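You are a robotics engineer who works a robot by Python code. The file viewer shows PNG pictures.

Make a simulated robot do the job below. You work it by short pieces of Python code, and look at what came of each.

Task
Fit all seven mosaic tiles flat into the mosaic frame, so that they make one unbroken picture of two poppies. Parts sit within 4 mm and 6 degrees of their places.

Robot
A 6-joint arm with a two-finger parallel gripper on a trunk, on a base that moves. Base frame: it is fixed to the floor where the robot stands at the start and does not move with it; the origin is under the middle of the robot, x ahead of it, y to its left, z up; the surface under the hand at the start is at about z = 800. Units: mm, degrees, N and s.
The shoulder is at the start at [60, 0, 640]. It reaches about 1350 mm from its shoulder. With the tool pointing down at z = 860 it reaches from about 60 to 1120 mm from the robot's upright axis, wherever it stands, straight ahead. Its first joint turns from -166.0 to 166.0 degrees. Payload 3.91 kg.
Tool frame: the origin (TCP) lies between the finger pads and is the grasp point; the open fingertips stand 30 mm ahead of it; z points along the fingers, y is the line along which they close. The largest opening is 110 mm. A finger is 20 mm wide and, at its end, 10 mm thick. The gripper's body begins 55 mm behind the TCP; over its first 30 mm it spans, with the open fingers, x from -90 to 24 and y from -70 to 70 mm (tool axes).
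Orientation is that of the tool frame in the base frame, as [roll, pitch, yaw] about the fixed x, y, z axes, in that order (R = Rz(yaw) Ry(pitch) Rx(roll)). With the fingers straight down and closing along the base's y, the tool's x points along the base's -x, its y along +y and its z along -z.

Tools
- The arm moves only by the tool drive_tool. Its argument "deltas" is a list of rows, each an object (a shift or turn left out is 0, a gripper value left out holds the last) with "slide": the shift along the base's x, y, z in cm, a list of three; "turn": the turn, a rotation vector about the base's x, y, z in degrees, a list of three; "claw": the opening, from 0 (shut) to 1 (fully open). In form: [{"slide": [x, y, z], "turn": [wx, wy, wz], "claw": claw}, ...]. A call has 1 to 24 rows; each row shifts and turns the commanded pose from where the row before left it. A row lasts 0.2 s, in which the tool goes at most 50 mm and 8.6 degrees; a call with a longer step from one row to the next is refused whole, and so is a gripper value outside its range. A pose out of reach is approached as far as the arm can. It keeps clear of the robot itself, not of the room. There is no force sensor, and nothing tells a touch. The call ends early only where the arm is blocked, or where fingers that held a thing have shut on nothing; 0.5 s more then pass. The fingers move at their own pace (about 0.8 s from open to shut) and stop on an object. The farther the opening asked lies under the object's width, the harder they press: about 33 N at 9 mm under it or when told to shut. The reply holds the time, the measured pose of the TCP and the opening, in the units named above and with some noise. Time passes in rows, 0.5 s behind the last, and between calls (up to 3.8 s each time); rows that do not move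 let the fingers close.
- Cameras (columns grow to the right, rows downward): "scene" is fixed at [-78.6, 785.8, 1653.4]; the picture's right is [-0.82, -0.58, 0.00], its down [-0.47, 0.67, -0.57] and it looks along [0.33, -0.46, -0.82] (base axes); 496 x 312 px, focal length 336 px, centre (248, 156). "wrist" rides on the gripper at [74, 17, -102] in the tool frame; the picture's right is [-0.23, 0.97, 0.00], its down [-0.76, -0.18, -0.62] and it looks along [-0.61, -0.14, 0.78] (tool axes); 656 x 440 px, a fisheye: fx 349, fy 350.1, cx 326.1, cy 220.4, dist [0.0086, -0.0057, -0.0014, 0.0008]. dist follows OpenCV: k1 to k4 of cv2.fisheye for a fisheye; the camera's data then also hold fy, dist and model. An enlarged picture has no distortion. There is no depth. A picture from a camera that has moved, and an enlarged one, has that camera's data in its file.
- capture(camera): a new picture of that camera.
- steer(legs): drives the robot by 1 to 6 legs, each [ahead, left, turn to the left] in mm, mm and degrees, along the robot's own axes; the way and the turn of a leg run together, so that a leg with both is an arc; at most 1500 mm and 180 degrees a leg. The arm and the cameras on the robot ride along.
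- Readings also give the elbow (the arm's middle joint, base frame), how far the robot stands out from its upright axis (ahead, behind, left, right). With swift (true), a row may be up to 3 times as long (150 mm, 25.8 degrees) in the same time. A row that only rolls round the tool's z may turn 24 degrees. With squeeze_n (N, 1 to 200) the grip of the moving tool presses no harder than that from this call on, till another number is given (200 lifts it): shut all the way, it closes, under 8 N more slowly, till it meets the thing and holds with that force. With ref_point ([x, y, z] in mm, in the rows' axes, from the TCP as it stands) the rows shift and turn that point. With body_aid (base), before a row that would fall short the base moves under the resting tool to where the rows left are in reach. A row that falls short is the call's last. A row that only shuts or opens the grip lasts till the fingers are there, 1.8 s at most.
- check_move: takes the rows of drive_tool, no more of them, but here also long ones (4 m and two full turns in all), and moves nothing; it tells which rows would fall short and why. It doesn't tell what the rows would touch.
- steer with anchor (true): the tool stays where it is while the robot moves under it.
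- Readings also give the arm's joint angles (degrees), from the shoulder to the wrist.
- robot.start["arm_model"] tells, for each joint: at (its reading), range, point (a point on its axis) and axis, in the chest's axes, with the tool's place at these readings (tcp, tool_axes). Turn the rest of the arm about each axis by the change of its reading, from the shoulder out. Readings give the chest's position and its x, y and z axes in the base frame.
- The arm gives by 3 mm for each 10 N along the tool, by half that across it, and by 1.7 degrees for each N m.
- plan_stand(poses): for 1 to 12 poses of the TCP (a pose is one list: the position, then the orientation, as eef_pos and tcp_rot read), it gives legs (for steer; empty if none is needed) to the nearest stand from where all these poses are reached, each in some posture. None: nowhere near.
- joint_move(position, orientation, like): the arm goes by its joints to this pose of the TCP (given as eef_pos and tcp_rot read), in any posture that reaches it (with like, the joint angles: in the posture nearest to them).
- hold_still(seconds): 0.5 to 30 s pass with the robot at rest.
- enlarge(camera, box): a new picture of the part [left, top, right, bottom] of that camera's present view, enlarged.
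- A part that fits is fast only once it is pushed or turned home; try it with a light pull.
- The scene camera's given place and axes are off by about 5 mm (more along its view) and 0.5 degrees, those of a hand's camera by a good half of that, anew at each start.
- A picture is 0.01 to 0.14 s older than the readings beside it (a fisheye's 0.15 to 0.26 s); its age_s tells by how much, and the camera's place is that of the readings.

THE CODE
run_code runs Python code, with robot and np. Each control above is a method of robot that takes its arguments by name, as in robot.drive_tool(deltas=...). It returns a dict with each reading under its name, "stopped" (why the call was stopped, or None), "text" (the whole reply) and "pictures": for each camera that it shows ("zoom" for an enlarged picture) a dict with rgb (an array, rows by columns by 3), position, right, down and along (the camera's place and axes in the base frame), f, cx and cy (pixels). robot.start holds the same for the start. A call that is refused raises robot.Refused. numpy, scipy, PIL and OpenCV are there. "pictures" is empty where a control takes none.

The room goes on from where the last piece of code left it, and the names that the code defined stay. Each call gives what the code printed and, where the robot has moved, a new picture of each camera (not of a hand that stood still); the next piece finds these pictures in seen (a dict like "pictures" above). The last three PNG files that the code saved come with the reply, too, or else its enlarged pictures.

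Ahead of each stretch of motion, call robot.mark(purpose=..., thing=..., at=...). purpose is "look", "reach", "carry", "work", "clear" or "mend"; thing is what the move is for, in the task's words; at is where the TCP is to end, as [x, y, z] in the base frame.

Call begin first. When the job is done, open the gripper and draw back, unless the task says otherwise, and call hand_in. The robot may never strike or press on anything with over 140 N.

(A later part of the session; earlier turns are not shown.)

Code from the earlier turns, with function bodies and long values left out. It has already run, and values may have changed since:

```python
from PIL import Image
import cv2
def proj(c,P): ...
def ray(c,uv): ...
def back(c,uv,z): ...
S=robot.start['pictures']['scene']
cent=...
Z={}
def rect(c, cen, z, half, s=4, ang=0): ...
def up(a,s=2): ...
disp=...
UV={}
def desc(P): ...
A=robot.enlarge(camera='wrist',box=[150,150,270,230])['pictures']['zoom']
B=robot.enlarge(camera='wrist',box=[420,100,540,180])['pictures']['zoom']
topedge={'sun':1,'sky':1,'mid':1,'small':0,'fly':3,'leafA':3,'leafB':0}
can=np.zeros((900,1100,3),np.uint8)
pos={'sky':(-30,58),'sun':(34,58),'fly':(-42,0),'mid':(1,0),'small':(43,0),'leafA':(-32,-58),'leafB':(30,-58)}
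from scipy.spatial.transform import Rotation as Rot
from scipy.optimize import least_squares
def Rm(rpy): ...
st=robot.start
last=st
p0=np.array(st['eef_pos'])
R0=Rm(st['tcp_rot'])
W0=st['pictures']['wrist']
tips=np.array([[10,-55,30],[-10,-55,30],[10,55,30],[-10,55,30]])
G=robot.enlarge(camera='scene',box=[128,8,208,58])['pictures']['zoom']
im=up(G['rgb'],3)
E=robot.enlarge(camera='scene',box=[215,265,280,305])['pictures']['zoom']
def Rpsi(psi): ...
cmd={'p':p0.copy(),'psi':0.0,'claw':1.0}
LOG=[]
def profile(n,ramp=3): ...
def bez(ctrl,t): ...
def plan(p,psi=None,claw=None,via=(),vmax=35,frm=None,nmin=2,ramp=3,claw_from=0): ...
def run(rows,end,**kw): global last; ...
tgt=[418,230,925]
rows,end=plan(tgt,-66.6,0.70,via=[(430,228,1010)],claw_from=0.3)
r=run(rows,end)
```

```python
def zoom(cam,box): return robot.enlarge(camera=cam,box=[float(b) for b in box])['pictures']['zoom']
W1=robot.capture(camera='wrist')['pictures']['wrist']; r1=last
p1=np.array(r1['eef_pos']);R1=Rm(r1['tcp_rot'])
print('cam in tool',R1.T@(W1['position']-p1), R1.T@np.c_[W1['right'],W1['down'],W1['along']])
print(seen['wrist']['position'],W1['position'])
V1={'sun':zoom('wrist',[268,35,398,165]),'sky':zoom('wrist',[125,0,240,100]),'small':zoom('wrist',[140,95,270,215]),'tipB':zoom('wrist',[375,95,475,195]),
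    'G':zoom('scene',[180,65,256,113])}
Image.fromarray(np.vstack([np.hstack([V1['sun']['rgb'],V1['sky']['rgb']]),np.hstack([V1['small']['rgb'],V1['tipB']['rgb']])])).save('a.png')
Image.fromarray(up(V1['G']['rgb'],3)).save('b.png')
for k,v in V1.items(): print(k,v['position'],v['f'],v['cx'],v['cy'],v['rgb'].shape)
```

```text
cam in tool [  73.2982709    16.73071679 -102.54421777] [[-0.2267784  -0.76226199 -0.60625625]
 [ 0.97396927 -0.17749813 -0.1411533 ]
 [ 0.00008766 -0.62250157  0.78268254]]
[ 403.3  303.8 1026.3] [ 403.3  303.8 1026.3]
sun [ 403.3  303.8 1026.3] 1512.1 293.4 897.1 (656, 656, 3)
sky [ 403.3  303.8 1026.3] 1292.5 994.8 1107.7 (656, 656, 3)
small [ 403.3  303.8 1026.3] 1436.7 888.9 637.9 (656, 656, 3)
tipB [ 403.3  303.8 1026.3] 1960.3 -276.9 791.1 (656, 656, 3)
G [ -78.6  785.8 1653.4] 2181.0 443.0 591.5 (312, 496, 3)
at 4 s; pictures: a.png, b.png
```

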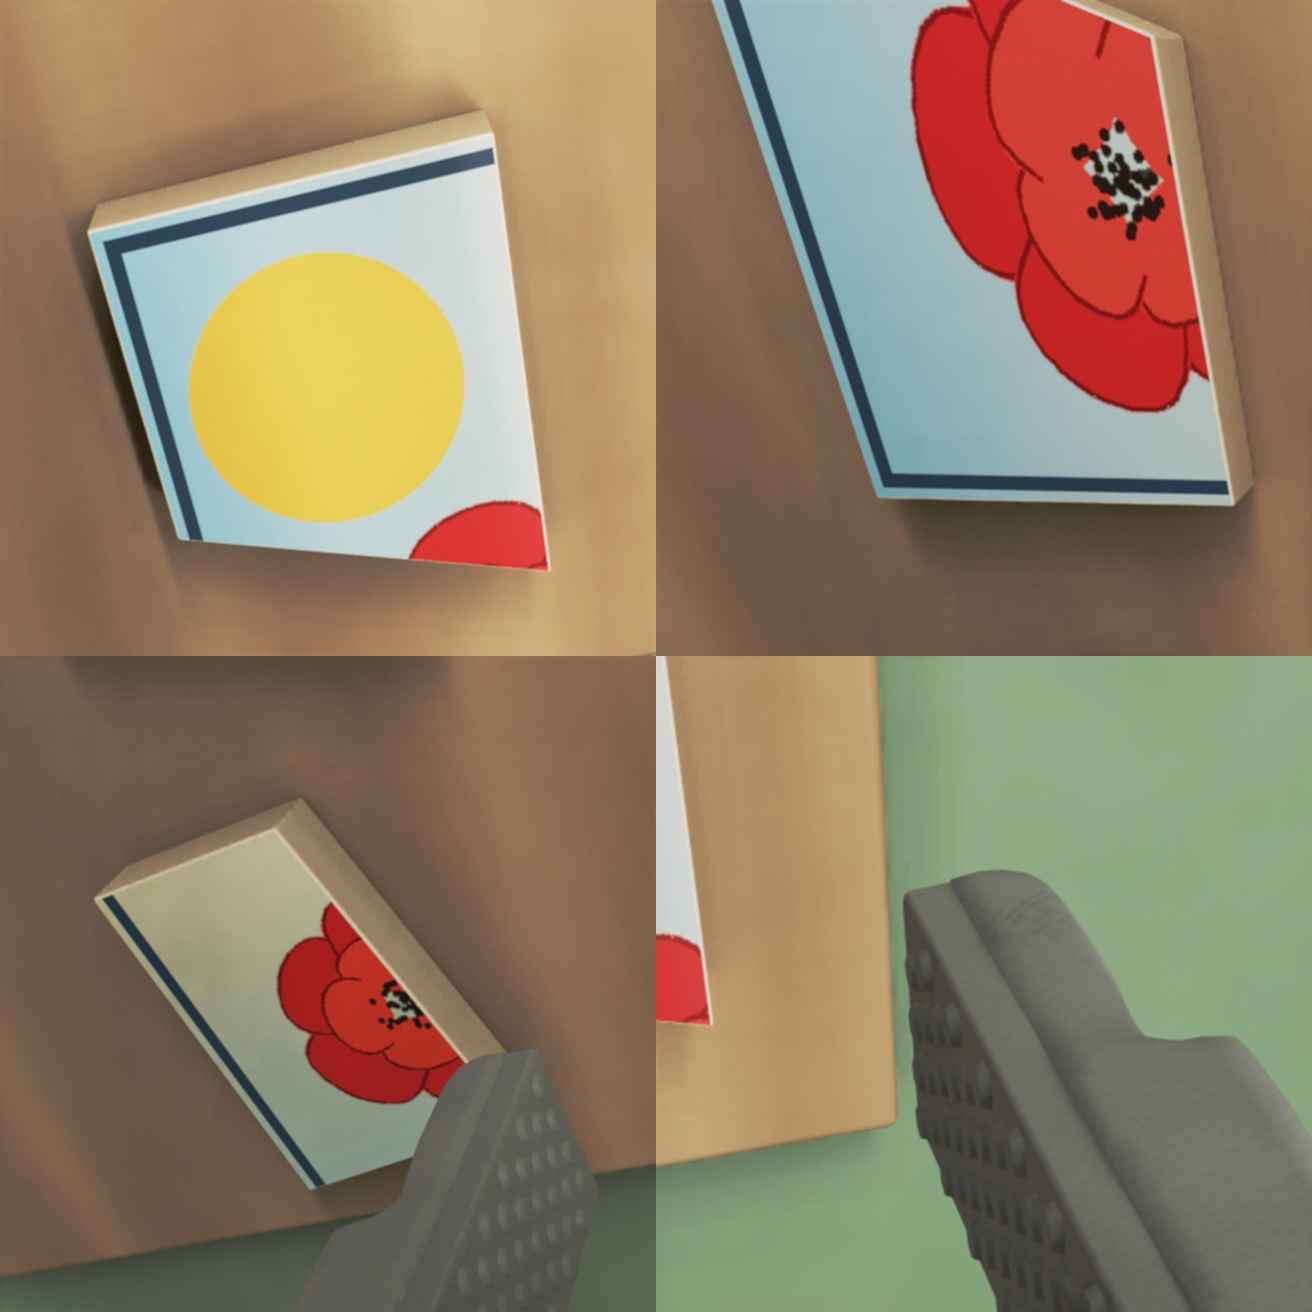

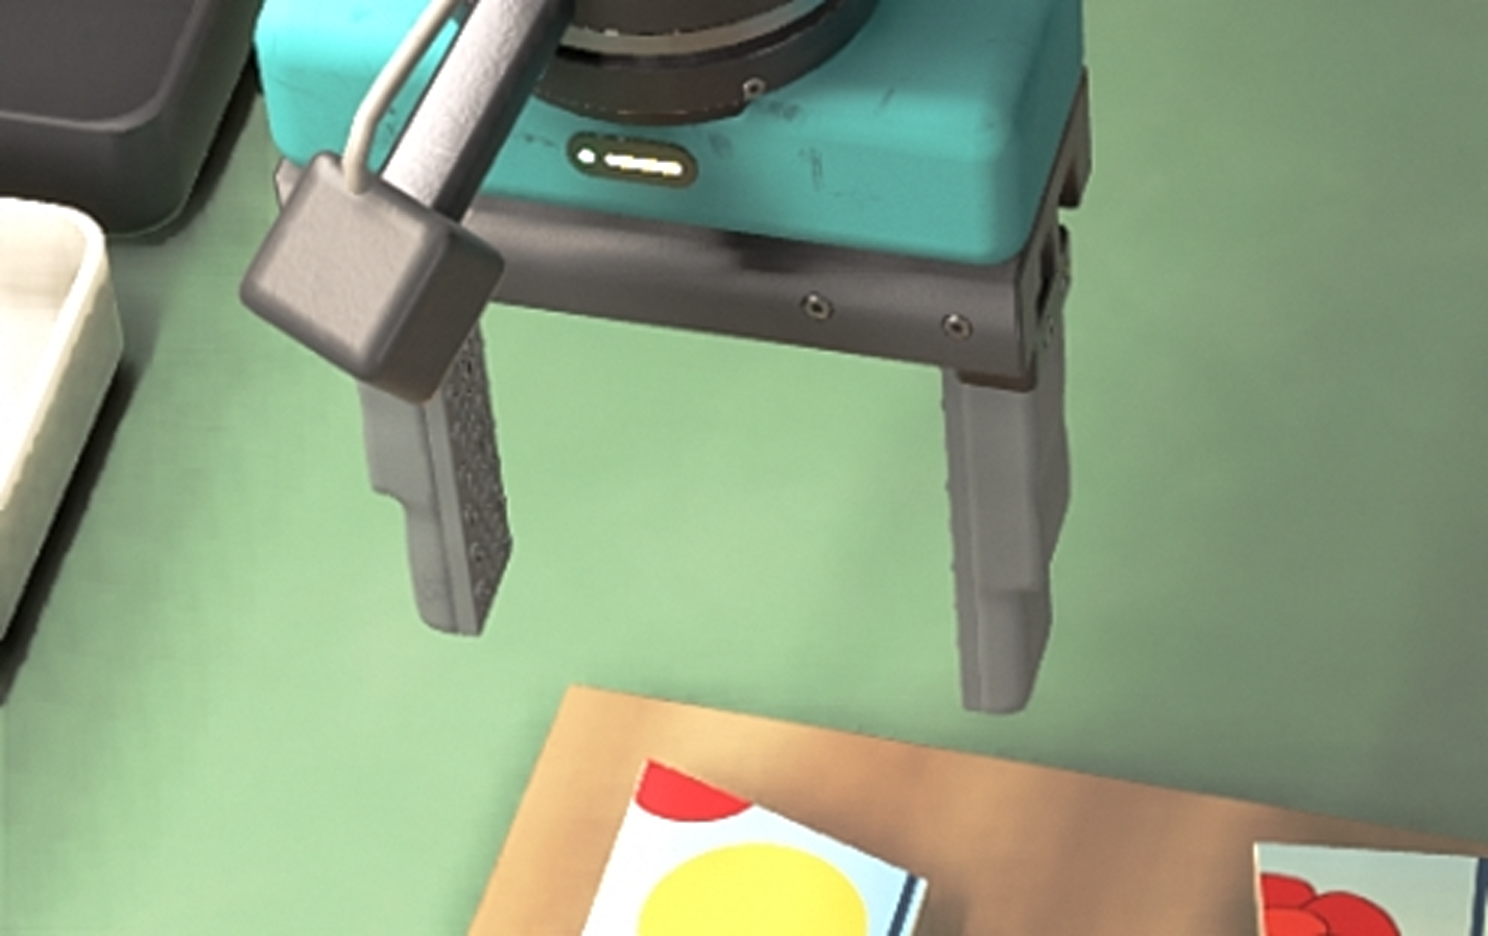

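```python
def camR(c):
    M=np.c_[c['right'],c['down'],c['along']]; u,_,v=np.linalg.svd(M); return u@v
VIEWS={}   # id -> (wrist cam dict, reading)
OBS=[]     # (camtype, view, cam dict, point key, uv, sigma)
def addview(i,c,r): VIEWS[i]=(c,r)
addview(0,W0,st); addview(1,W1,r1)
def ob(t,v,c,key,uv,s=None): OBS.append((t,v,c,key,np.array(uv,float),s or (0.6 if t=='s' else 1.2)))
for k in cent:
    for i in range(4): ob('s',0,Z[k],(k,i,'t'),UV[k][i])
    p,o,i,b=disp[k]; ob('s',0,Z[k],(k,i,'b'),(np.array(b)-o)/2+[80,0],1.0)
for i in range(4): ob('s',0,Z['f'],('f',i,'r'),UV['f'][i])
for i,uv in enumerate([(365,255),(980-672,282),(949-672,926-624),(322,906-624)]): ob('s',0,Z['f%d'%i],('f',i,'r'),np.array(uv)/2+[80,0])
for i,uv in enumerate([(314,178),(1075-672,232),(1018-672,1020-624),(215,962-624)]): ob('s',0,Z['f%d'%i],('fo',i,'r'),np.array(uv)/2+[80,0])
ob('s',0,Z['f2'],('fo',2,'b'),np.array((1017-672,1052-624))/2+[80,0],1); ob('s',0,Z['f3'],('fo',3,'b'),np.array((224,995-624))/2+[80,0],1)
ob('s',0,Z['f0'],('f',0,'g'),np.array((370,270))/2+[80,0],1)
# fingertips: ('tip',sx,sy)
ob('w',0,A,('tip',1,-1),(355,239),2);ob('w',0,A,('tip',-1,-1),(439,401),3);ob('w',0,B,('tip',1,1),(155,267),2);ob('w',0,B,('tip',-1,1),(154,440),4)
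ob('w',1,V1['small'],('tip',1,-1),(536,392),2);ob('w',1,V1['small'],('tip',-1,-1),(598,534),3);ob('w',1,V1['tipB'],('tip',1,1),(248,237),2.5);ob('w',1,V1['tipB'],('tip',-1,1),(263,478),6)
for key,uv in [((1,-1),(992,405)),((-1,-1),(912,368)),((1,1),(543,750))]: ob('s',0,G,('tip',*key),np.array(uv)/3,1.2)
for key,uv in [((1,1),(478,636)),((-1,1),(512,548)),((1,-1),(964,711))]: ob('s',1,V1['G'],('tip',*key),np.array(uv)/3,1.2)
for i,uv in enumerate([(550.5,572),(178,539),(88,232),(493,132)]): ob('w',1,V1['sun'],('sun',i,'t'),uv)
ob('w',1,V1['sun'],('sun',2,'b'),(99,204),2);ob('w',1,V1['sun'],('sun',3,'b'),(485,109),2)
for i,uv in [(0,(576,505.5)),(1,(221,497)),(3,(498,37))]: ob('w',1,V1['sky'],('sky',i,'t'),uv)
ob('w',1,V1['sky'],('sky',0,'b'),(597,484),2);ob('w',1,V1['sky'],('sky',3,'b'),(526,37),2)
for i,uv in [(1,(312,534)),(2,(94,243)),(3,(275,172))]: ob('w',1,V1['small'],('small',i,'t'),uv)
ob('w',1,V1['small'],('small',3,'b'),(301,142),2)
SOL={}
def rv(v): return Rot.from_rotvec(v,degrees=True).as_matrix()
def solve(vp=0.15,vr=0.03,show=True):
    Ms=[(Rm(r['tcp_rot']).T@(c['position']-np.array(r['eef_pos'])),Rm(r['tcp_rot']).T@camR(c)) for c,r in VIEWS.values()]
    mp=np.mean([m[0] for m in Ms],0); mp=np.clip(mp,[73.5,16.5,-102.5],[74.5,17.5,-101.5]); mR=Rot.from_matrix([m[1] for m in Ms]).mean().as_matrix()
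    keys=sorted({o[3][:2] for o in OBS if o[3][0]!='tip'},key=str); ki={k:i for i,k in enumerate(keys)}
    vids=list(VIEWS); vi={v:i for i,v in enumerate(vids)}
    xy=[]
    for k in keys:
        o=[o for o in OBS if o[3][:2]==k][0]; xy.append(back(o[2],o[4],818)[:2])
    NG=20
    x0=np.r_[np.zeros(12),818,12,-1,4,9.7,29.8,0,0,np.ravel(xy),np.zeros(6*len(vids))]
    SR=camR(S); nk=len(keys)
    T0={v:(camR(c)@mR.T,c['position']-camR(c)@mR.T@mp) for v,(c,r) in VIEWS.items()}
    def unpack(x):
        d=dict(sp=S['position']+SR@x[:3],sR=SR@rv(x[3:6]),wp=mp+mR@x[6:9],wR=mR@rv(x[9:12]),mp=mp,mR=mR)
        zt,h,dr,dep=x[12:16]; d['z']={'t':zt,'b':zt-h,'r':zt+dr,'g':zt+dr-dep,'T':zt+dr-dep+h}
        d['tip']=x[16:19]; d['xy']={k:x[NG+2*i:NG+2*i+2] for k,i in ki.items()}
        vv=x[NG+2*nk:].reshape(-1,6); RR=rv(vv[:,3:]); d['vv']=vv
        d['T']={v:(RR[i]@T0[v][0],T0[v][1]+vv[i,:3]) for v,i in vi.items()}
        return d
    def res(x):
        d=unpack(x); out=[]
        for t,v,c,key,uv,s in OBS:
            R,p=d['T'][v]
            if key[0]=='tip': P=p+R@np.array([key[1]*d['tip'][0],key[2]*(VIEWS[v][1]['finger_gap']/2+d['tip'][2]),d['tip'][1]])
            else: q=d['xy'][key[:2]]; P=np.array([q[0],q[1],d['z'][key[2]]])
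            q=(P-d['sp'])@d['sR'] if t=='s' else ((P-p)@R-d['wp'])@d['wR']
            out+= [(c['cx']+c['f']*q[0]/q[2]-uv[0])/s,(c['cy']+c['f']*q[1]/q[2]-uv[1])/s]
        return np.r_[out,x[:3]/[5,5,10],x[3:6]/.5,x[6:9]/[3,3,5],x[9:12]/.3,(x[15]-4)/2,(x[16]-9.7)/.3,(x[17]-29.8)/.3,x[18]/.3,x[19],(d['vv']/([vp]*3+[vr]*3)).ravel()]
    s=least_squares(res,x0,loss='soft_l1',f_scale=2,x_scale='jac'); x=s.x; SOL.clear(); SOL.update(unpack(x))
    sd=np.sqrt(np.diag(np.linalg.inv(s.jac.T@s.jac))); rr=s.fun[:2*len(OBS)].reshape(-1,2)
    if show:
        print('rms',np.sqrt((rr**2).mean()).round(2),'scene',x[:6].round(2),'wrist',x[6:12].round(2),'+-',sd[6:12].round(2))
        print('z',{k:round(v,2) for k,v in SOL['z'].items()},'+-',sd[12:16].round(2),'tip',x[16:19].round(2),'view corr max',np.abs(SOL['vv']).max(0).round(2))
        for o,e in zip(OBS,rr):
            if np.abs(e).max()>2.2: print('  out',o[0],o[1],o[3],(e*o[5]).round(1))
def poly(k): return np.array([SOL['xy'][(k,i)] for i in range(4)])
solve()
for k in list(cent)+['f','fo']: print(k,*desc(poly(k)))
```

```text
rms 0.53 scene [-0.06  0.87  2.57 -0.06  0.61 -0.05] wrist [-1.34  2.42 -4.45 -0.14 -0.14  0.04] +- [0.61 0.62 0.69 0.2  0.2  0.1 ]
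z {'t': np.float64(821.18), 'b': np.float64(808.73), 'r': np.float64(821.38), 'g': np.float64(816.47), 'T': np.float64(828.92)} +- [1.05 0.28 0.69 0.71] tip [ 9.73 29.82  0.66] view corr max [0.   0.03 0.03 0.   0.   0.  ]
  out s 1 ('tip', 1, -1) [-2.7 -0.2]
sun c [419.9 229.1] L [56.7 44.9 53.8 62.5] dir [-174.8  113.    23.2  -66.9] ang [ 72.1 107.8  90.3  89.9]
small c [327.8 176. ] L [41.8 58.2 33.  58.9] dir [-149.7  120.3   30.4  -51.1] ang [81.4 90.  90.1 98.5]
sky c [316.4 268.4] L [53.9 72.3 56.9 54.9] dir [-170.7   99.3   -8.5  -80.9] ang [ 90.3  90.   72.2 107.6]
leafA c [226.2 549.2] L [57.  66.8 53.6 47.1] dir [-137.   113.1   22.9  -66.9] ang [110.   70.1  89.7  90.2]
fly c [130.2 526. ] L [59.3 32.7 58.1 44.8] dir [-123.4  158.7   68.5  -21.5] ang [ 78.1 102.   89.8  90.1]
leafB c [216.9 637.4] L [70.7 53.1 51.5 56.3] dir [-179.4   90.6    0.3  -69.4] ang [ 69.9  90.   89.7 110.3]
mid c [103.4 608.8] L [58.9 30.2 58.8 50.8] dir [162.7  84.7   2.9 -96. ] ang [ 78.7 102.   98.2  81.1]
f c [249.3 407.9] L [169.5 121.8 169.8 121.7] dir [-157.9  112.    22.1  -68.1] ang [90.2 89.9 90.1 89.8]
fo c [249.2 407.7] L [200.2 152.3 200.6 152.4] dir [-157.9  112.2   22.2  -68. ] ang [90.1 90.  90.  89.9]
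at 4 s; pictures: none, as the robot has not moved
```

```python
def toolpose(c):
    R=camR(c)@SOL['mR'].T; return R,c['position']-R@SOL['mp']
def now():
    c=robot.capture(camera='wrist')['pictures']['wrist']; R,p=toolpose(c); return R,p,c
def fix(c,t):
    c=dict(c)
    if t=='s': Rc,pc=SOL['sR'],SOL['sp']
    else:
        R,p=toolpose(c); Rc=R@SOL['wR']; pc=p+R@SOL['wp']
    c.update(position=pc,right=Rc[:,0],down=Rc[:,1],along=Rc[:,2]); return c
def centroid(P):
    Q=np.roll(P,-1,0); w=P[:,0]*Q[:,1]-Q[:,0]*P[:,1]; return ((P+Q)*w[:,None]).sum(0)/(3*w.sum())
def updir(P,k):
    i=topedge[k]; e=(P[(i+1)%4]-P[i])+(P[(i+2)%4]-P[(i+3)%4]); return np.degrees(np.arctan2(e[1],e[0]))+90
def grip_xy(P,k):
    a=np.radians(updir(P,k)); n=np.array([np.cos(a),np.sin(a)]); c=centroid(P); return c+n*((P.mean(0)-c)@n)
def near(a,ref,per=180): return a+per*np.round((ref-a)/per)
def report():
    R,p,c=now(); e=Rot.from_matrix(R@Rpsi(cmd['psi']).T).as_rotvec(degrees=True)
    print('   cam-based pos',p.round(2),'err',(p-cmd['p']).round(2),'roterr',e.round(2)); return R,p,c
def go(p,psi=None,claw=None,pre=(),post=(),kw={},**k):
    R,pn,c=now(); e=Rot.from_matrix(R@Rpsi(cmd['psi']).T).as_rotvec(degrees=True)
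    psi=cmd['psi'] if psi is None else psi
    f={'p':pn,'psi':cmd['psi']+e[2],'claw':cmd['claw'] if not pre else pre[-1]['claw']}
    rows,end=plan(p,psi,claw,frm=f,**k)
    rows[0]['turn'][0]=float(-e[0]); rows[0]['turn'][1]=float(-e[1])
    if post: end['claw']=post[-1]['claw']
    run(list(pre)+rows+list(post),end,**kw); return report()
def zoom_on(cam,P,margin=8,minw=0):
    c=fix(robot.capture(camera=cam)['pictures'][cam],cam[0]); u=proj(c,np.atleast_2d(P)); H,Wd=c['rgb'].shape[:2]
    lo=u.min(0)-margin; hi=u.max(0)+margin; m=(lo+hi)/2; hw=np.maximum((hi-lo)/2,[minw/2,minw/2*(0.63 if cam=='scene' else 1)])
    b=np.r_[np.maximum(m-hw,0),np.minimum(m+hw,[Wd,H])]
    return zoom(cam,np.round(b))
def P3(k,z): P=poly(k); return np.c_[P,np.full(4,SOL['z'][z])]
def draw(c,t,Ps,s=1,col=(255,0,255)):
    im=up(c['rgb'],s) if s!=1 else c['rgb'].copy(); cf=fix(c,t)
    for P in Ps:
        for u in proj(cf,np.atleast_2d(P)):
            if np.abs(u).max()<5000: cv2.circle(im,tuple(np.round((u*s-.5)*16).astype(int)),6*16,col,1,cv2.LINE_AA,4)
    return im
def tipsW(R,p,gap): return np.array([p+R@[sx*SOL['tip'][0],sy*(gap/2+SOL['tip'][2]),SOL['tip'][1]] for sx in (1,-1) for sy in (1,-1)])
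P=poly('sun'); g=grip_xy(P,'sun'); psi=near(updir(P,'sun')-90,cmd['psi']); print(g,psi)
robot.mark(purpose='reach',thing='mosaic tile with the sun',at=[*g.tolist(),845.7])
R,p,c=go([*g,845.7],psi,via=[(*g,890)],vmax=22)
addview(2,c,last)
V2={'sun':zoom_on('wrist',np.r_[P3('sun','t'),P3('sun','b'),tipsW(R,p,last['finger_gap'])]),'G':zoom_on('scene',P3('sun','t'),minw=70)}
T=tipsW(R,p,last['finger_gap'])
Image.fromarray(draw(V2['sun'],'w',[P3('sun','t'),P3('sun','b')[2:],T],2)).save('a.png')
Image.fromarray(draw(V2['G'],'s',[P3('sun','t'),T],3)).save('b.png')
```

```text
[420.03822599 228.86646831] -66.93690220394052
6 rows; stopped None t 5.2 pos [418.6, 229.5, 846.5] cmd [420.  228.9 845.7] roterr [ 0.28  0.12 -0.06] gap 76.9 j [-32.4, -13.9, 0.0, 127.0, 0.2, 66.6, 99.2]
   cam-based pos [419.44 229.51 848.77] err [-0.6   0.65  3.07] roterr [0.17 0.05 0.03]
at 5 s; pictures: scene, wrist, a.png, b.png
```

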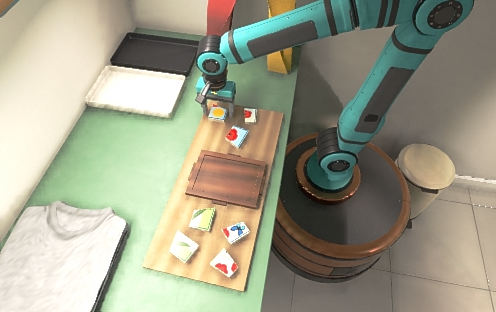

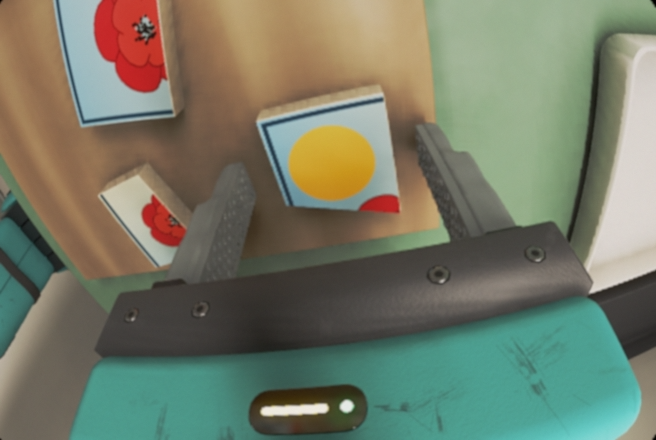

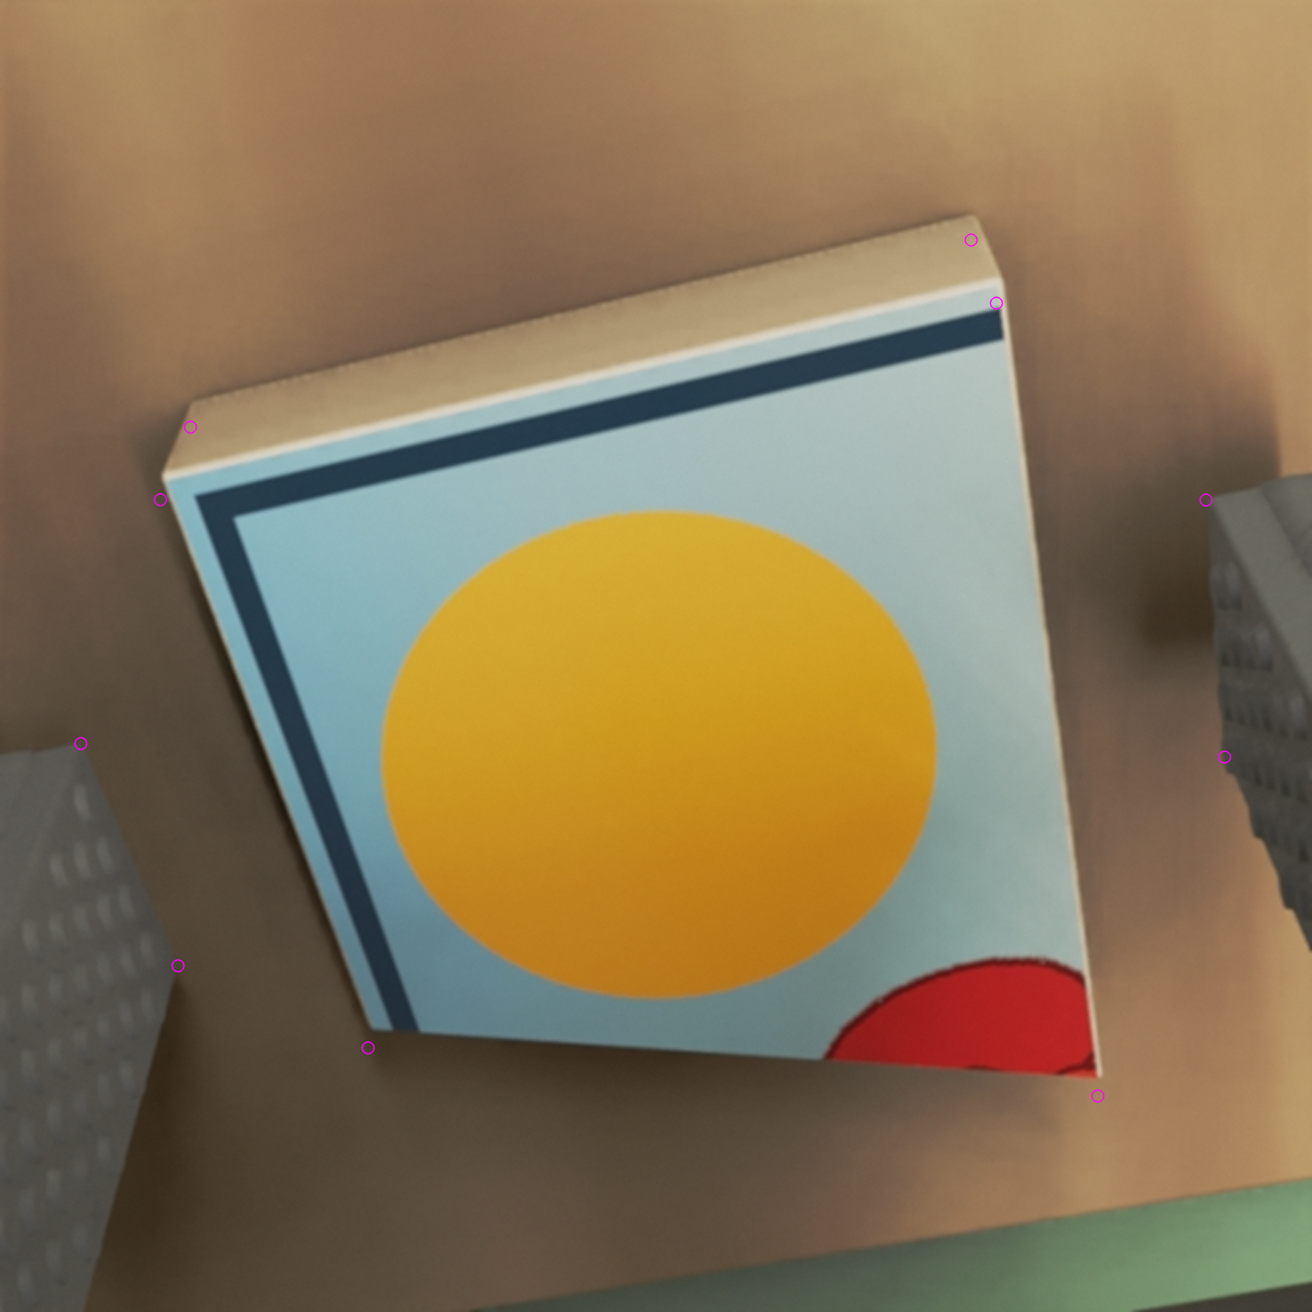

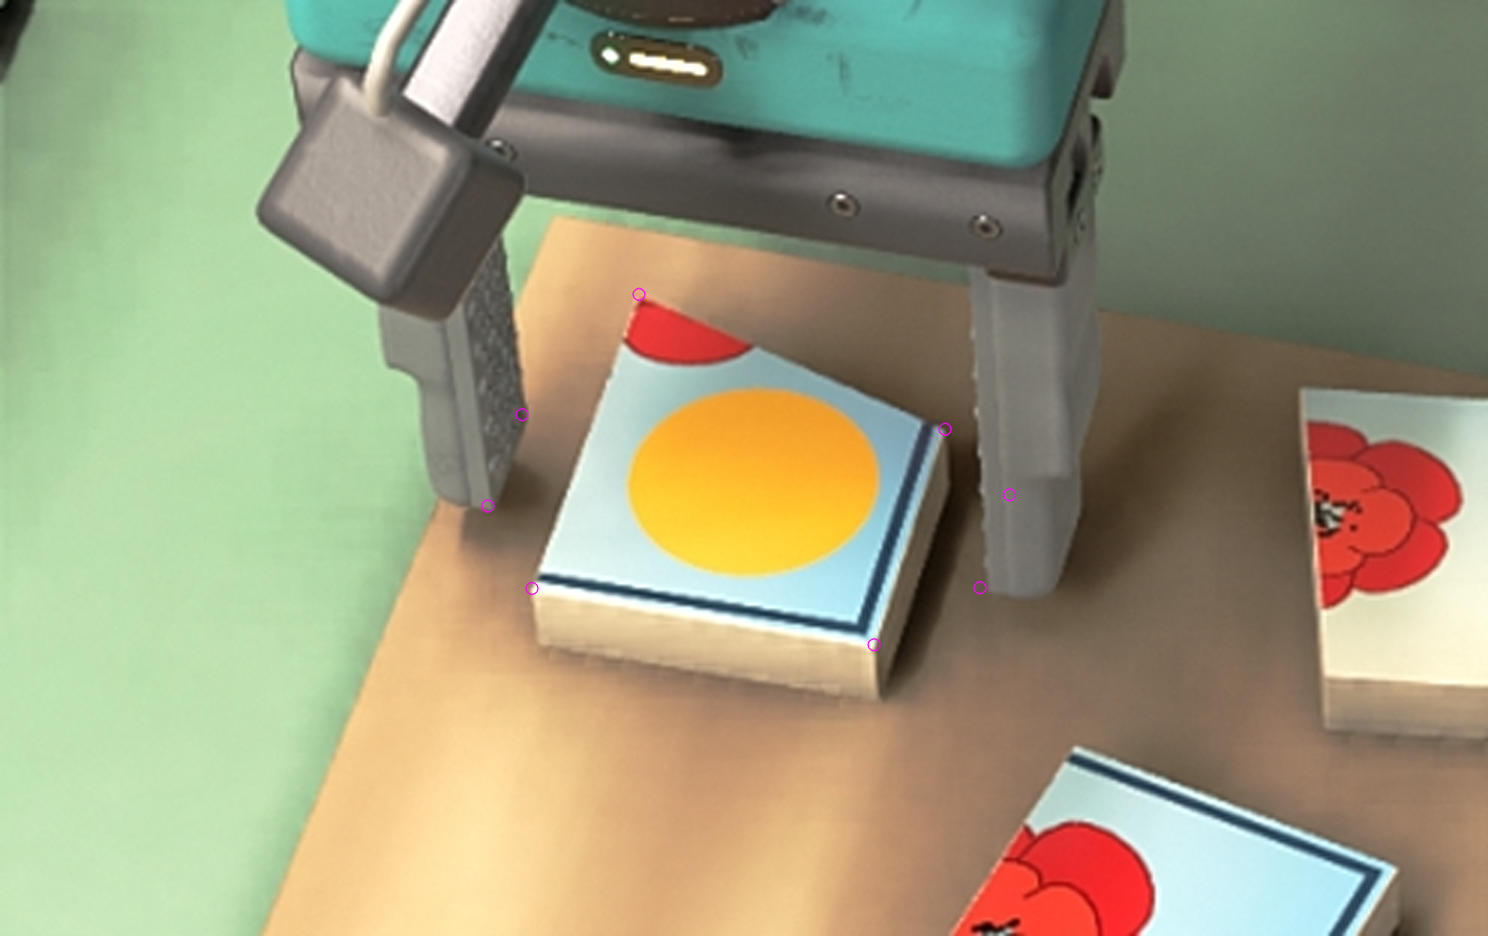

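```python
print(seen['wrist']['position'],seen['wrist']['age_s'],c['position'],V2['sun']['position'])
R,p,c=report()
V2b={'sun':zoom_on('wrist',np.r_[P3('sun','t'),P3('sun','b'),tipsW(R,p,last['finger_gap'])]),'G':zoom_on('scene',P3('sun','t'),minw=70)}
T=tipsW(R,p,last['finger_gap'])
Image.fromarray(draw(V2b['sun'],'w',[P3('sun','t'),P3('sun','b')[2:],T],2)).save('a.png')
Image.fromarray(draw(V2b['G'],'s',[P3('sun','t'),T],3)).save('b.png')
print(last['text'])
```

```text
[405.9 303.3 951.5] 0.201 [405.9 303.3 951.5] [405.9 303.3 951.5]
   cam-based pos [419.44 229.51 848.77] err [-0.6   0.65  3.07] roterr [0.17 0.05 0.03]
time: 5.2
eef_pos: [418.6, 229.5, 846.5]
tcp_rot: [-180.0, -0.3, 113.0]
finger_gap: 76.9
joint angles: [-32.4, -13.9, 0.0, 127.0, 0.2, 66.6, 99.2]
elbow: [-21.9, -48.5, 1227.5]
joints allow a turn about the tool's z of: [70.0, -270.0]
robot x, y, heading: [-1.0, 0.3, 0.0]
stands out: [502.0, 305.0, 326.0, 305.0]
chest position: [61.4, 1.0, 640.2]
chest axes: [[1.0, 0.0, -0.0017], [0.0, 1.0, -0.0005], [0.0017, 0.0005, 1.0]]
at 5 s; pictures: a.png, b.png
```

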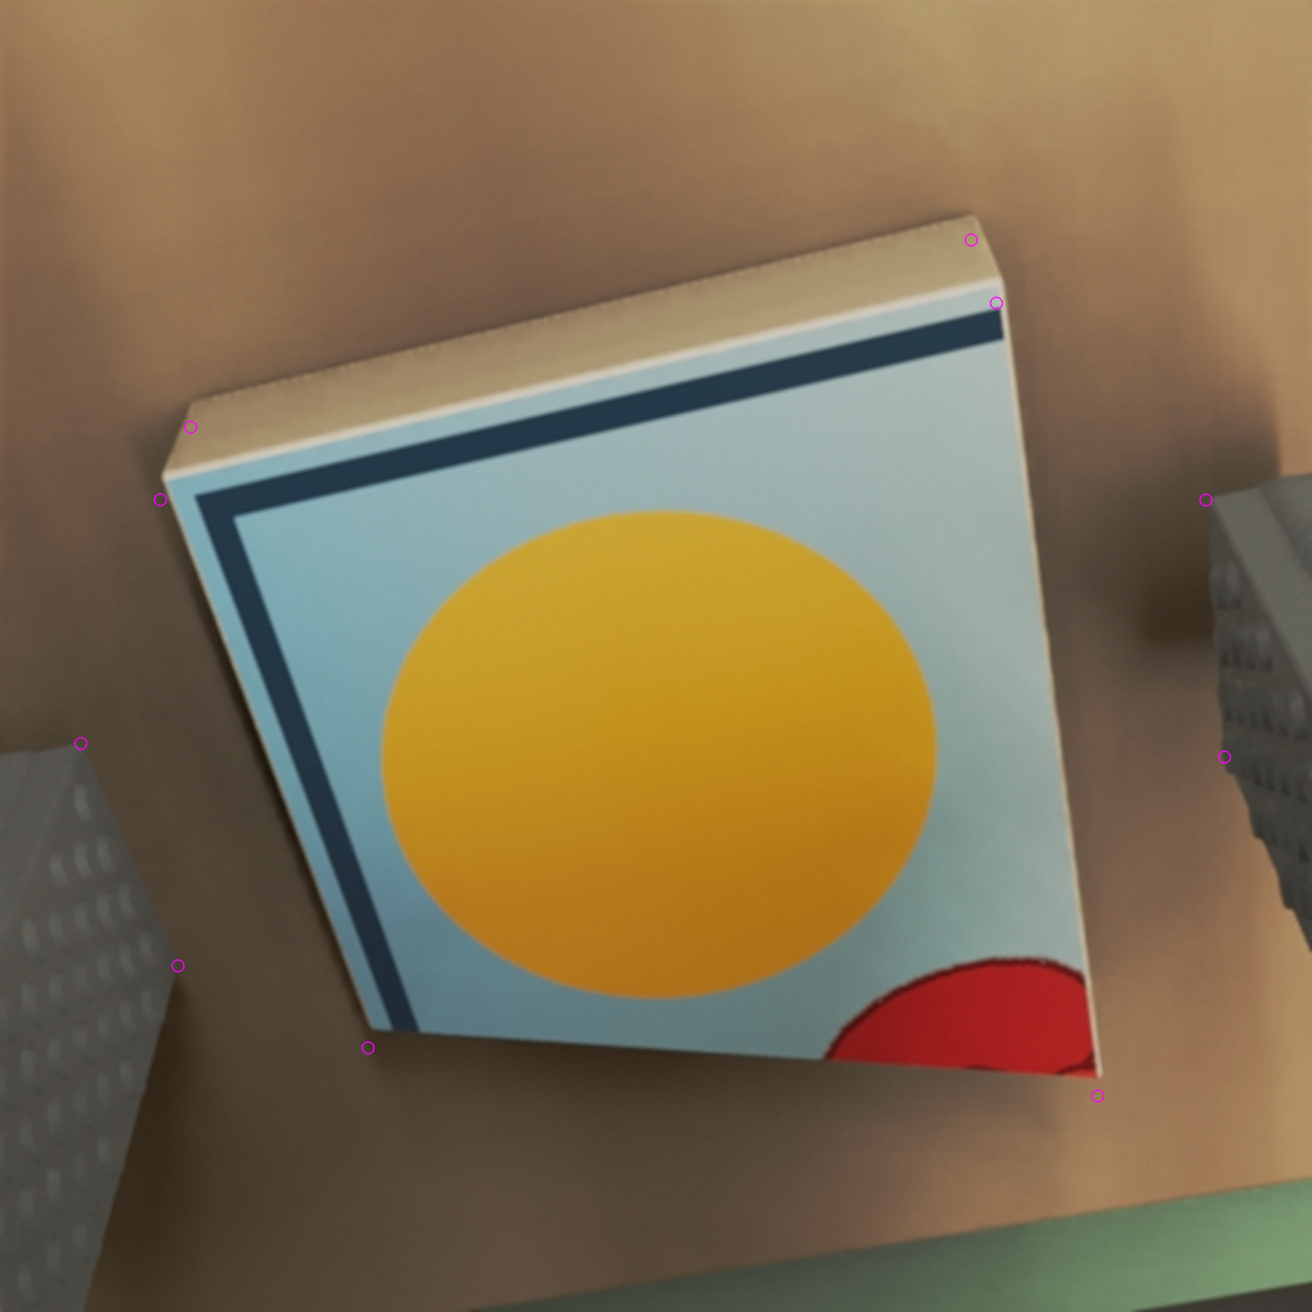

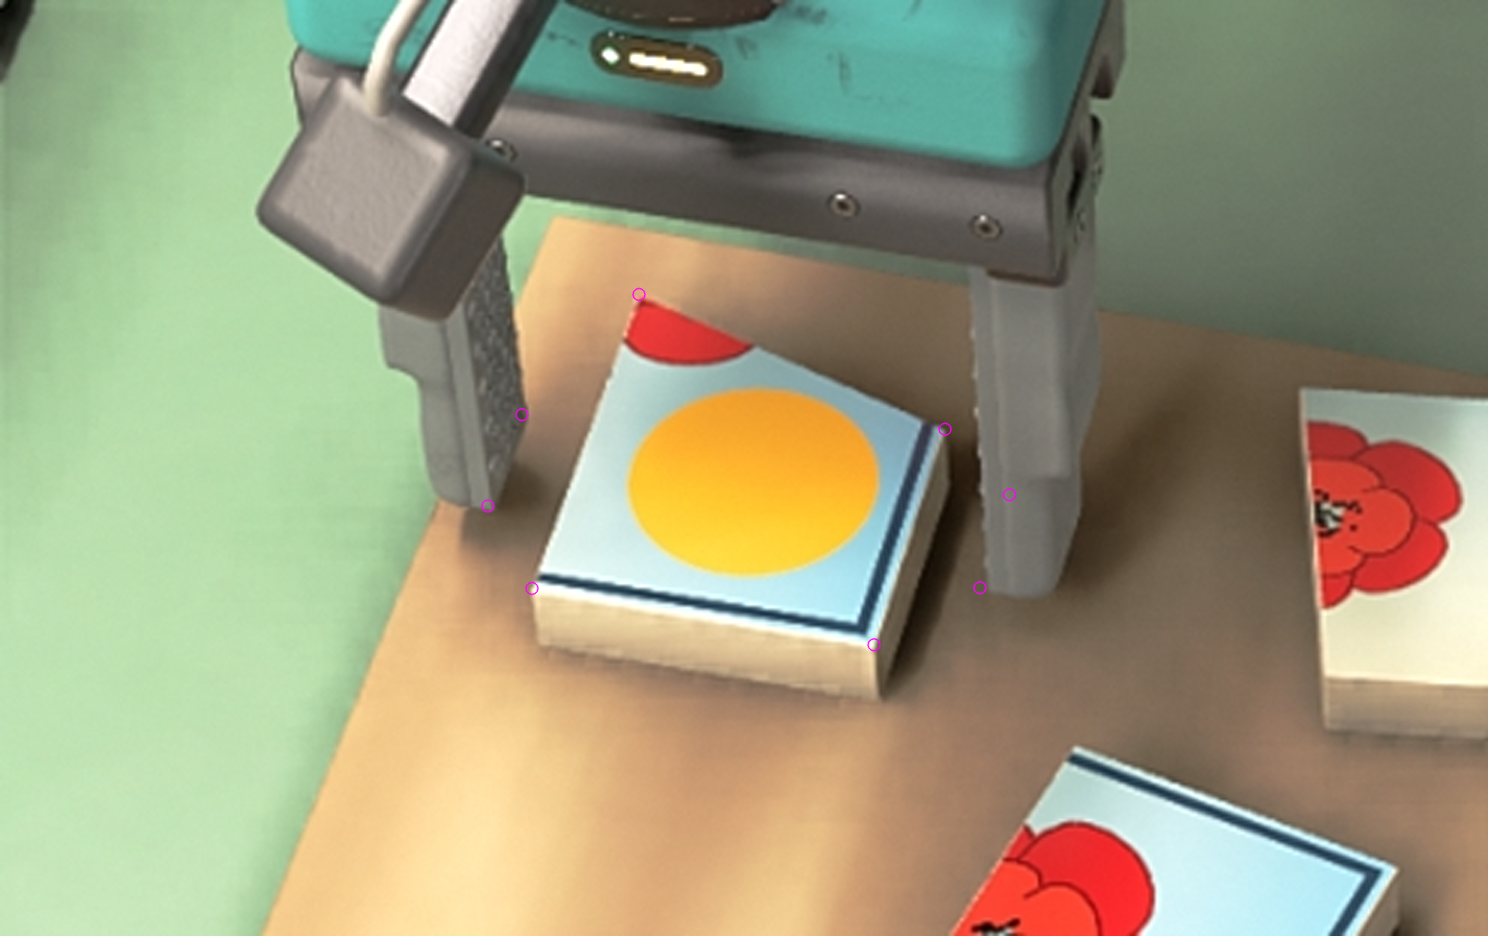

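```python
for i in range(3):
    last=robot.hold_still(seconds=0.5); print(last['time'],last['eef_pos'],last['tcp_rot'],last['finger_gap'],last['joint angles'],last['elbow'])
    R,p,c=report()
V2b={'sun':zoom_on('wrist',np.r_[P3('sun','t'),P3('sun','b'),tipsW(R,p,last['finger_gap'])]),'G':zoom_on('scene',P3('sun','t'),minw=70)}
T=tipsW(R,p,last['finger_gap'])
Image.fromarray(draw(V2b['sun'],'w',[P3('sun','t'),P3('sun','b')[2:],T],2)).save('a.png')
Image.fromarray(draw(V2b['G'],'s',[P3('sun','t'),T],3)).save('b.png')
for v in (V2,V2b): print(v['sun']['f'],v['sun']['cx'],v['sun']['cy'])
```

```text
5.7 [418.6, 229.5, 846.7] [-180.0, -0.3, 113.0] 76.9 [-32.4, -13.9, 0.0, 127.0, 0.2, 66.6, 99.2] [-21.9, -48.5, 1227.5]
   cam-based pos [419.45 229.54 848.95] err [-0.59  0.67  3.25] roterr [0.18 0.04 0.03]
6.2 [418.6, 229.5, 846.7] [-180.0, -0.3, 113.0] 76.9 [-32.4, -13.9, 0.0, 127.0, 0.2, 66.6, 99.2] [-21.9, -48.5, 1227.5]
   cam-based pos [419.44 229.54 848.95] err [-0.59  0.67  3.25] roterr [0.18 0.05 0.03]
6.7 [418.6, 229.5, 846.7] [-180.0, -0.3, 113.0] 76.9 [-32.4, -13.9, 0.0, 127.0, 0.2, 66.6, 99.2] [-21.9, -48.5, 1227.5]
   cam-based pos [419.44 229.54 848.95] err [-0.59  0.67  3.25] roterr [0.18 0.05 0.03]
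1099.0 310.1 560.3
1099.0 310.1 561.8
at 7 s; pictures: scene, wrist, a.png, b.png
```

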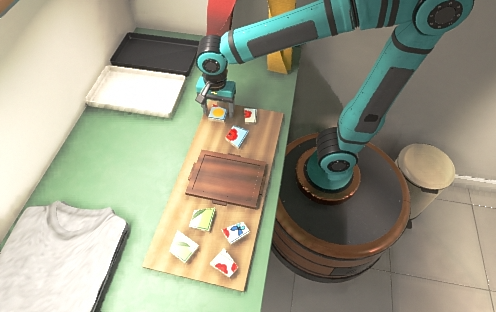

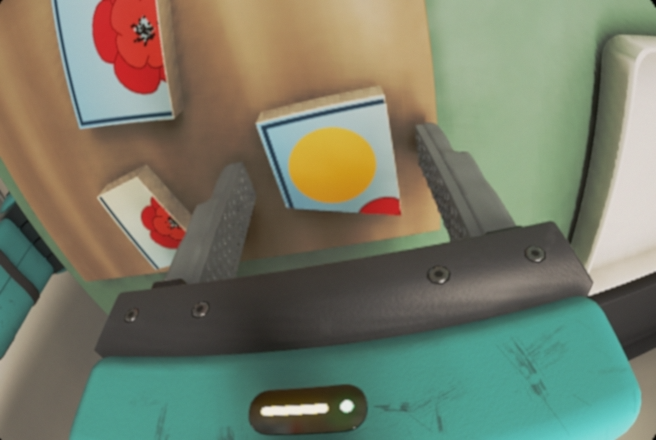

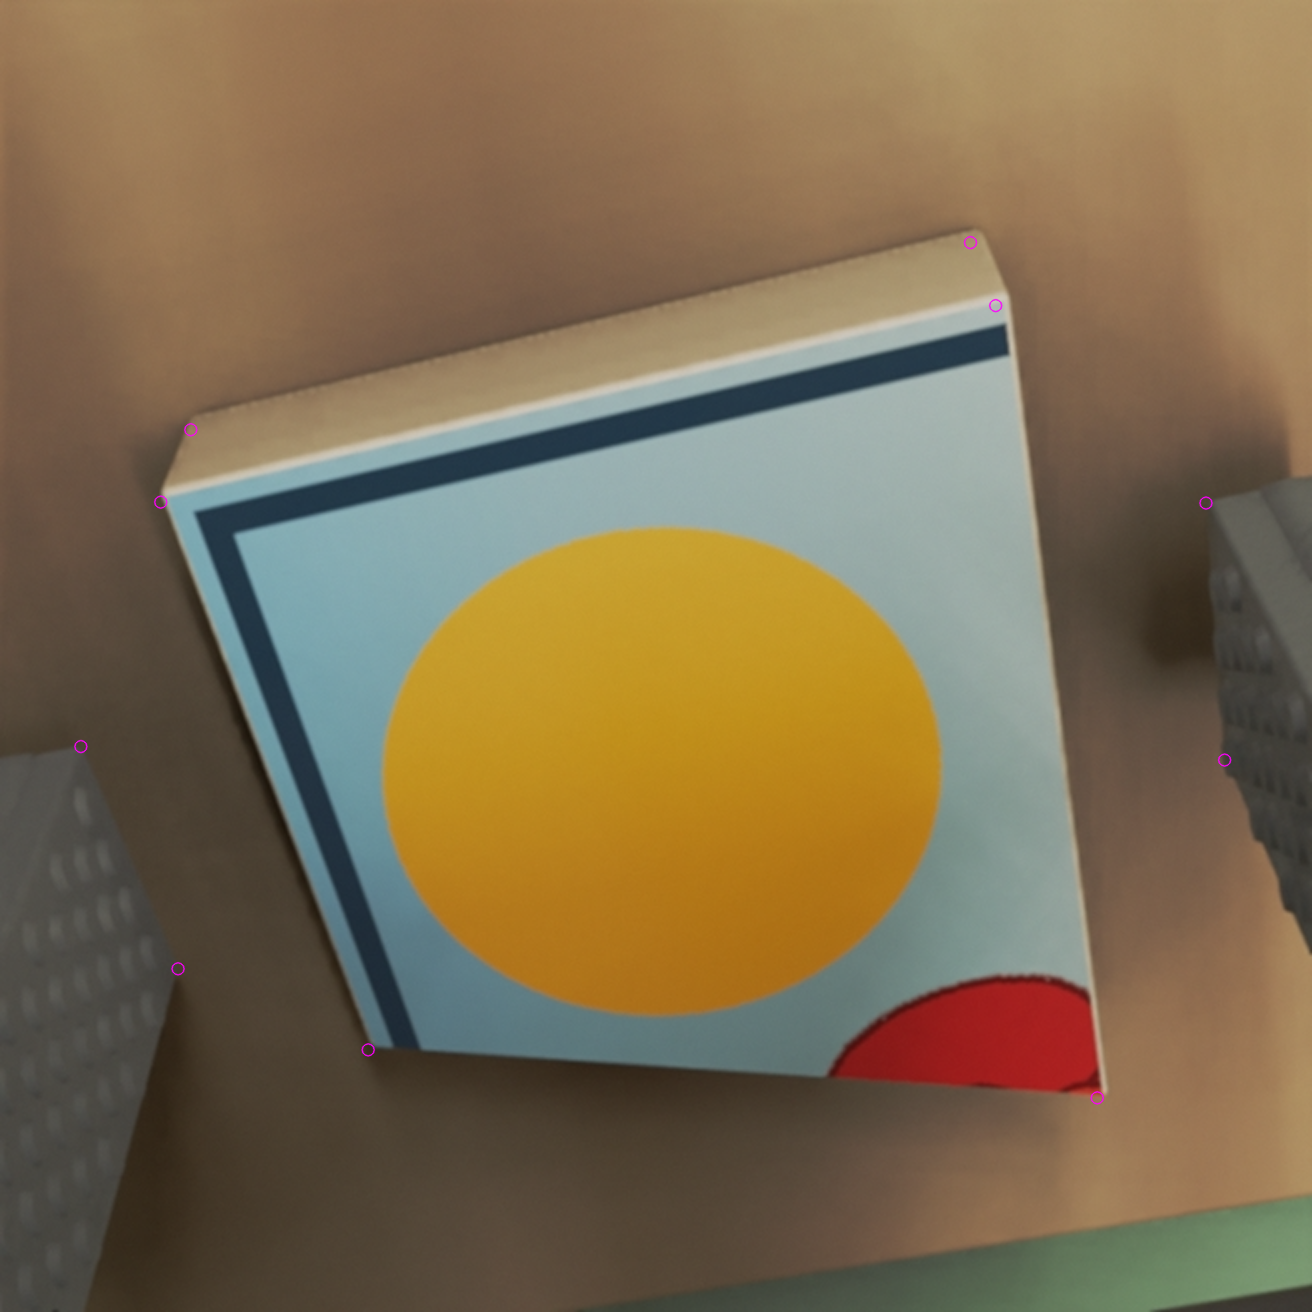

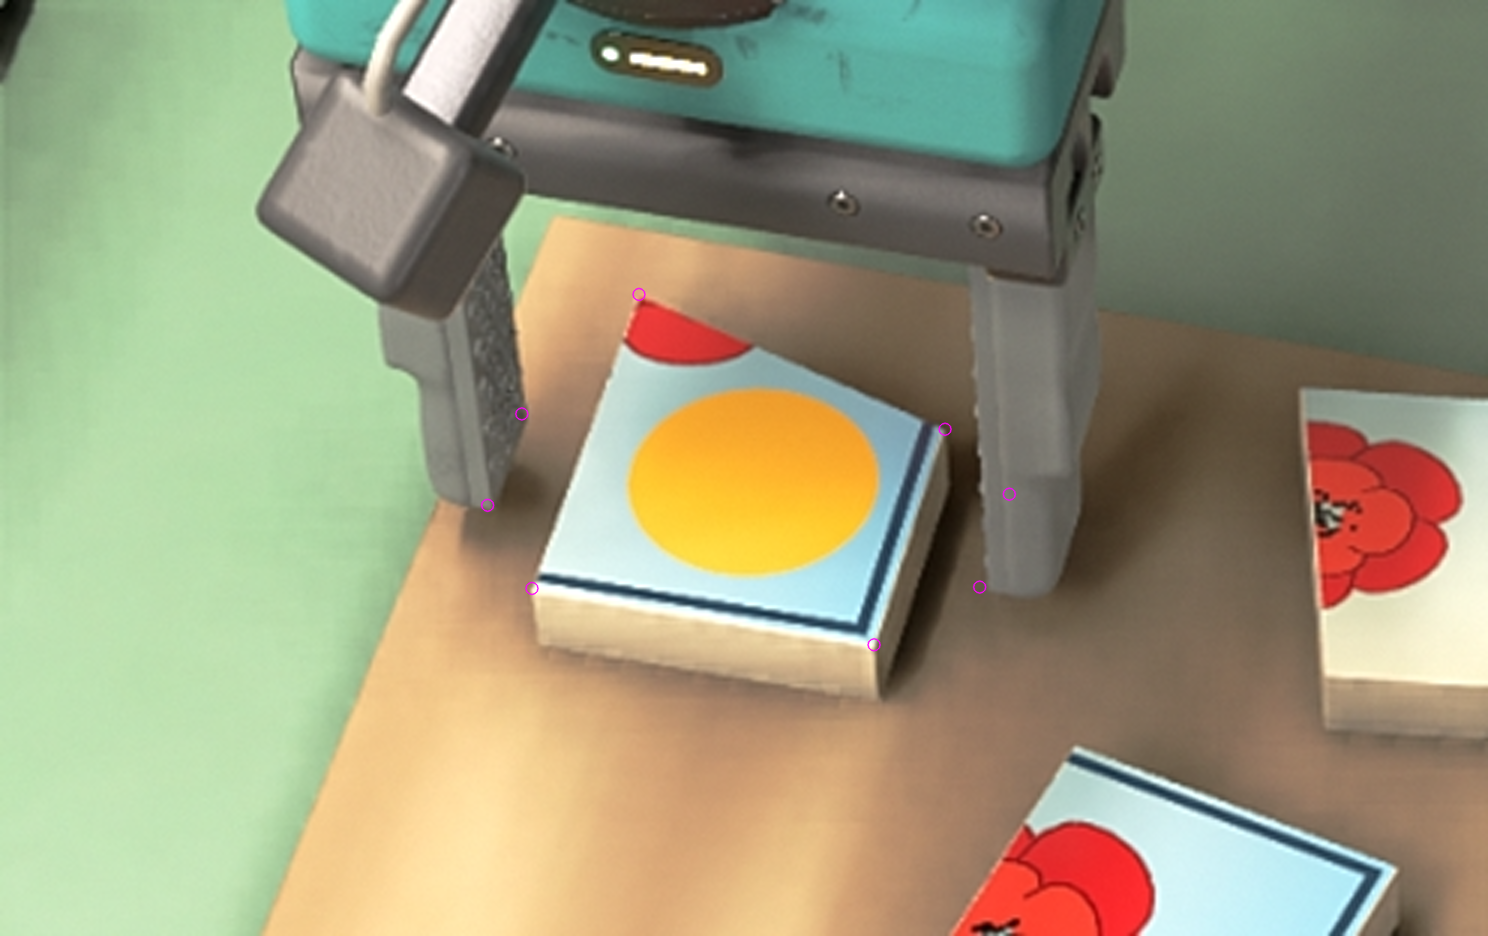

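```python
from scipy.ndimage import map_coordinates, gaussian_filter
addview(2,c,last); addview('1w',W1,r1)
OBS[:]=[(t,'1w' if (t=='w' and v==1) else v,cc,k,uv,s) for t,v,cc,k,uv,s in OBS]
for i,uv in enumerate([(1107,1095),(371,1046),(162,490),(1009,291)]): ob('w',2,V2b['sun'],('sun',i,'t'),np.array(uv)/2,0.9)
ob('w',2,V2b['sun'],('sun',2,'b'),(191/2,415/2),2);ob('w',2,V2b['sun'],('sun',3,'b'),(982/2,227/2),2)
for key,uv,s in [((1,-1),(83,747),1.5),((-1,-1),(177,968),2.5),((1,1),(1208,501),1.5),((-1,1),(1226,770),5)]: ob('w',2,V2b['sun'],('tip',*key),np.array(uv)/2,s)
for key,uv in [((1,1),(491,512)),((-1,1),(527,420)),((1,-1),(987,594))]: ob('s',2,V2b['G'],('tip',*key),np.array(uv)/3,1.2)
solve(1.0,0.12)
V2b['sky']=zoom('wrist',[55,0,200,140]); V2b['small']=zoom('wrist',[88,150,218,280])
Image.fromarray(draw(V2b['sky'],'w',[P3('sky','t'),P3('sky','b')[[0]]],2)).save('a.png')
Image.fromarray(draw(V2b['small'],'w',[P3('small','t')],2)).save('b.png')
def cmpviews():
    for v,(cc,r) in VIEWS.items():
        R,p=SOL['T'][v]; Rc,pc=toolpose(cc); print(v,'BA',p.round(2),'cam-BA',(pc-p).round(2),Rot.from_matrix(Rc@R.T).as_rotvec(degrees=True).round(2),'eef-BA',(r['eef_pos']-p).round(2),Rot.from_matrix(Rm(r['tcp_rot'])@R.T).as_rotvec(degrees=True).round(2))
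cmpviews()
```

```text
rms 0.48 scene [ 0.03  0.41  7.71 -0.04  0.54  0.03] wrist [-1.58  2.27 -4.48 -0.19 -0.18  0.04] +- [0.61 0.63 0.74 0.22 0.2  0.1 ]
z {'t': np.float64(822.98), 'b': np.float64(810.57), 'r': np.float64(823.12), 'g': np.float64(818.24), 'T': np.float64(830.65)} +- [1.05 0.26 0.67 0.71] tip [ 9.74 29.82  0.68] view corr max [0.23 0.85 0.55 0.02 0.03 0.03]
0 BA [ 637.28  188.76 1023.41] cam-BA [ 0.23 -0.19  0.55] [ 0.01 -0.   -0.02] eef-BA [-0.08  0.34 -0.11] [ 0.03 -0.09  0.05]
1 BA [417.35 228.71 924.73] cam-BA [-0.07  0.4  -0.47] [-0.    0.02  0.01] eef-BA [-0.15  0.59 -0.53] [0.   0.02 0.01]
2 BA [419.09 228.93 848.56] cam-BA [0.08 0.58 0.34] [ 0.01  0.   -0.03] eef-BA [-0.49  0.57 -1.86] [ 0.07  0.05 -0.09]
1w BA [417.51 229.96 924.74] cam-BA [-0.22 -0.85 -0.49] [ 0.02 -0.03  0.03] eef-BA [-0.31 -0.66 -0.54] [ 0.03 -0.03  0.03]
at 7 s; pictures: a.png, b.png
```

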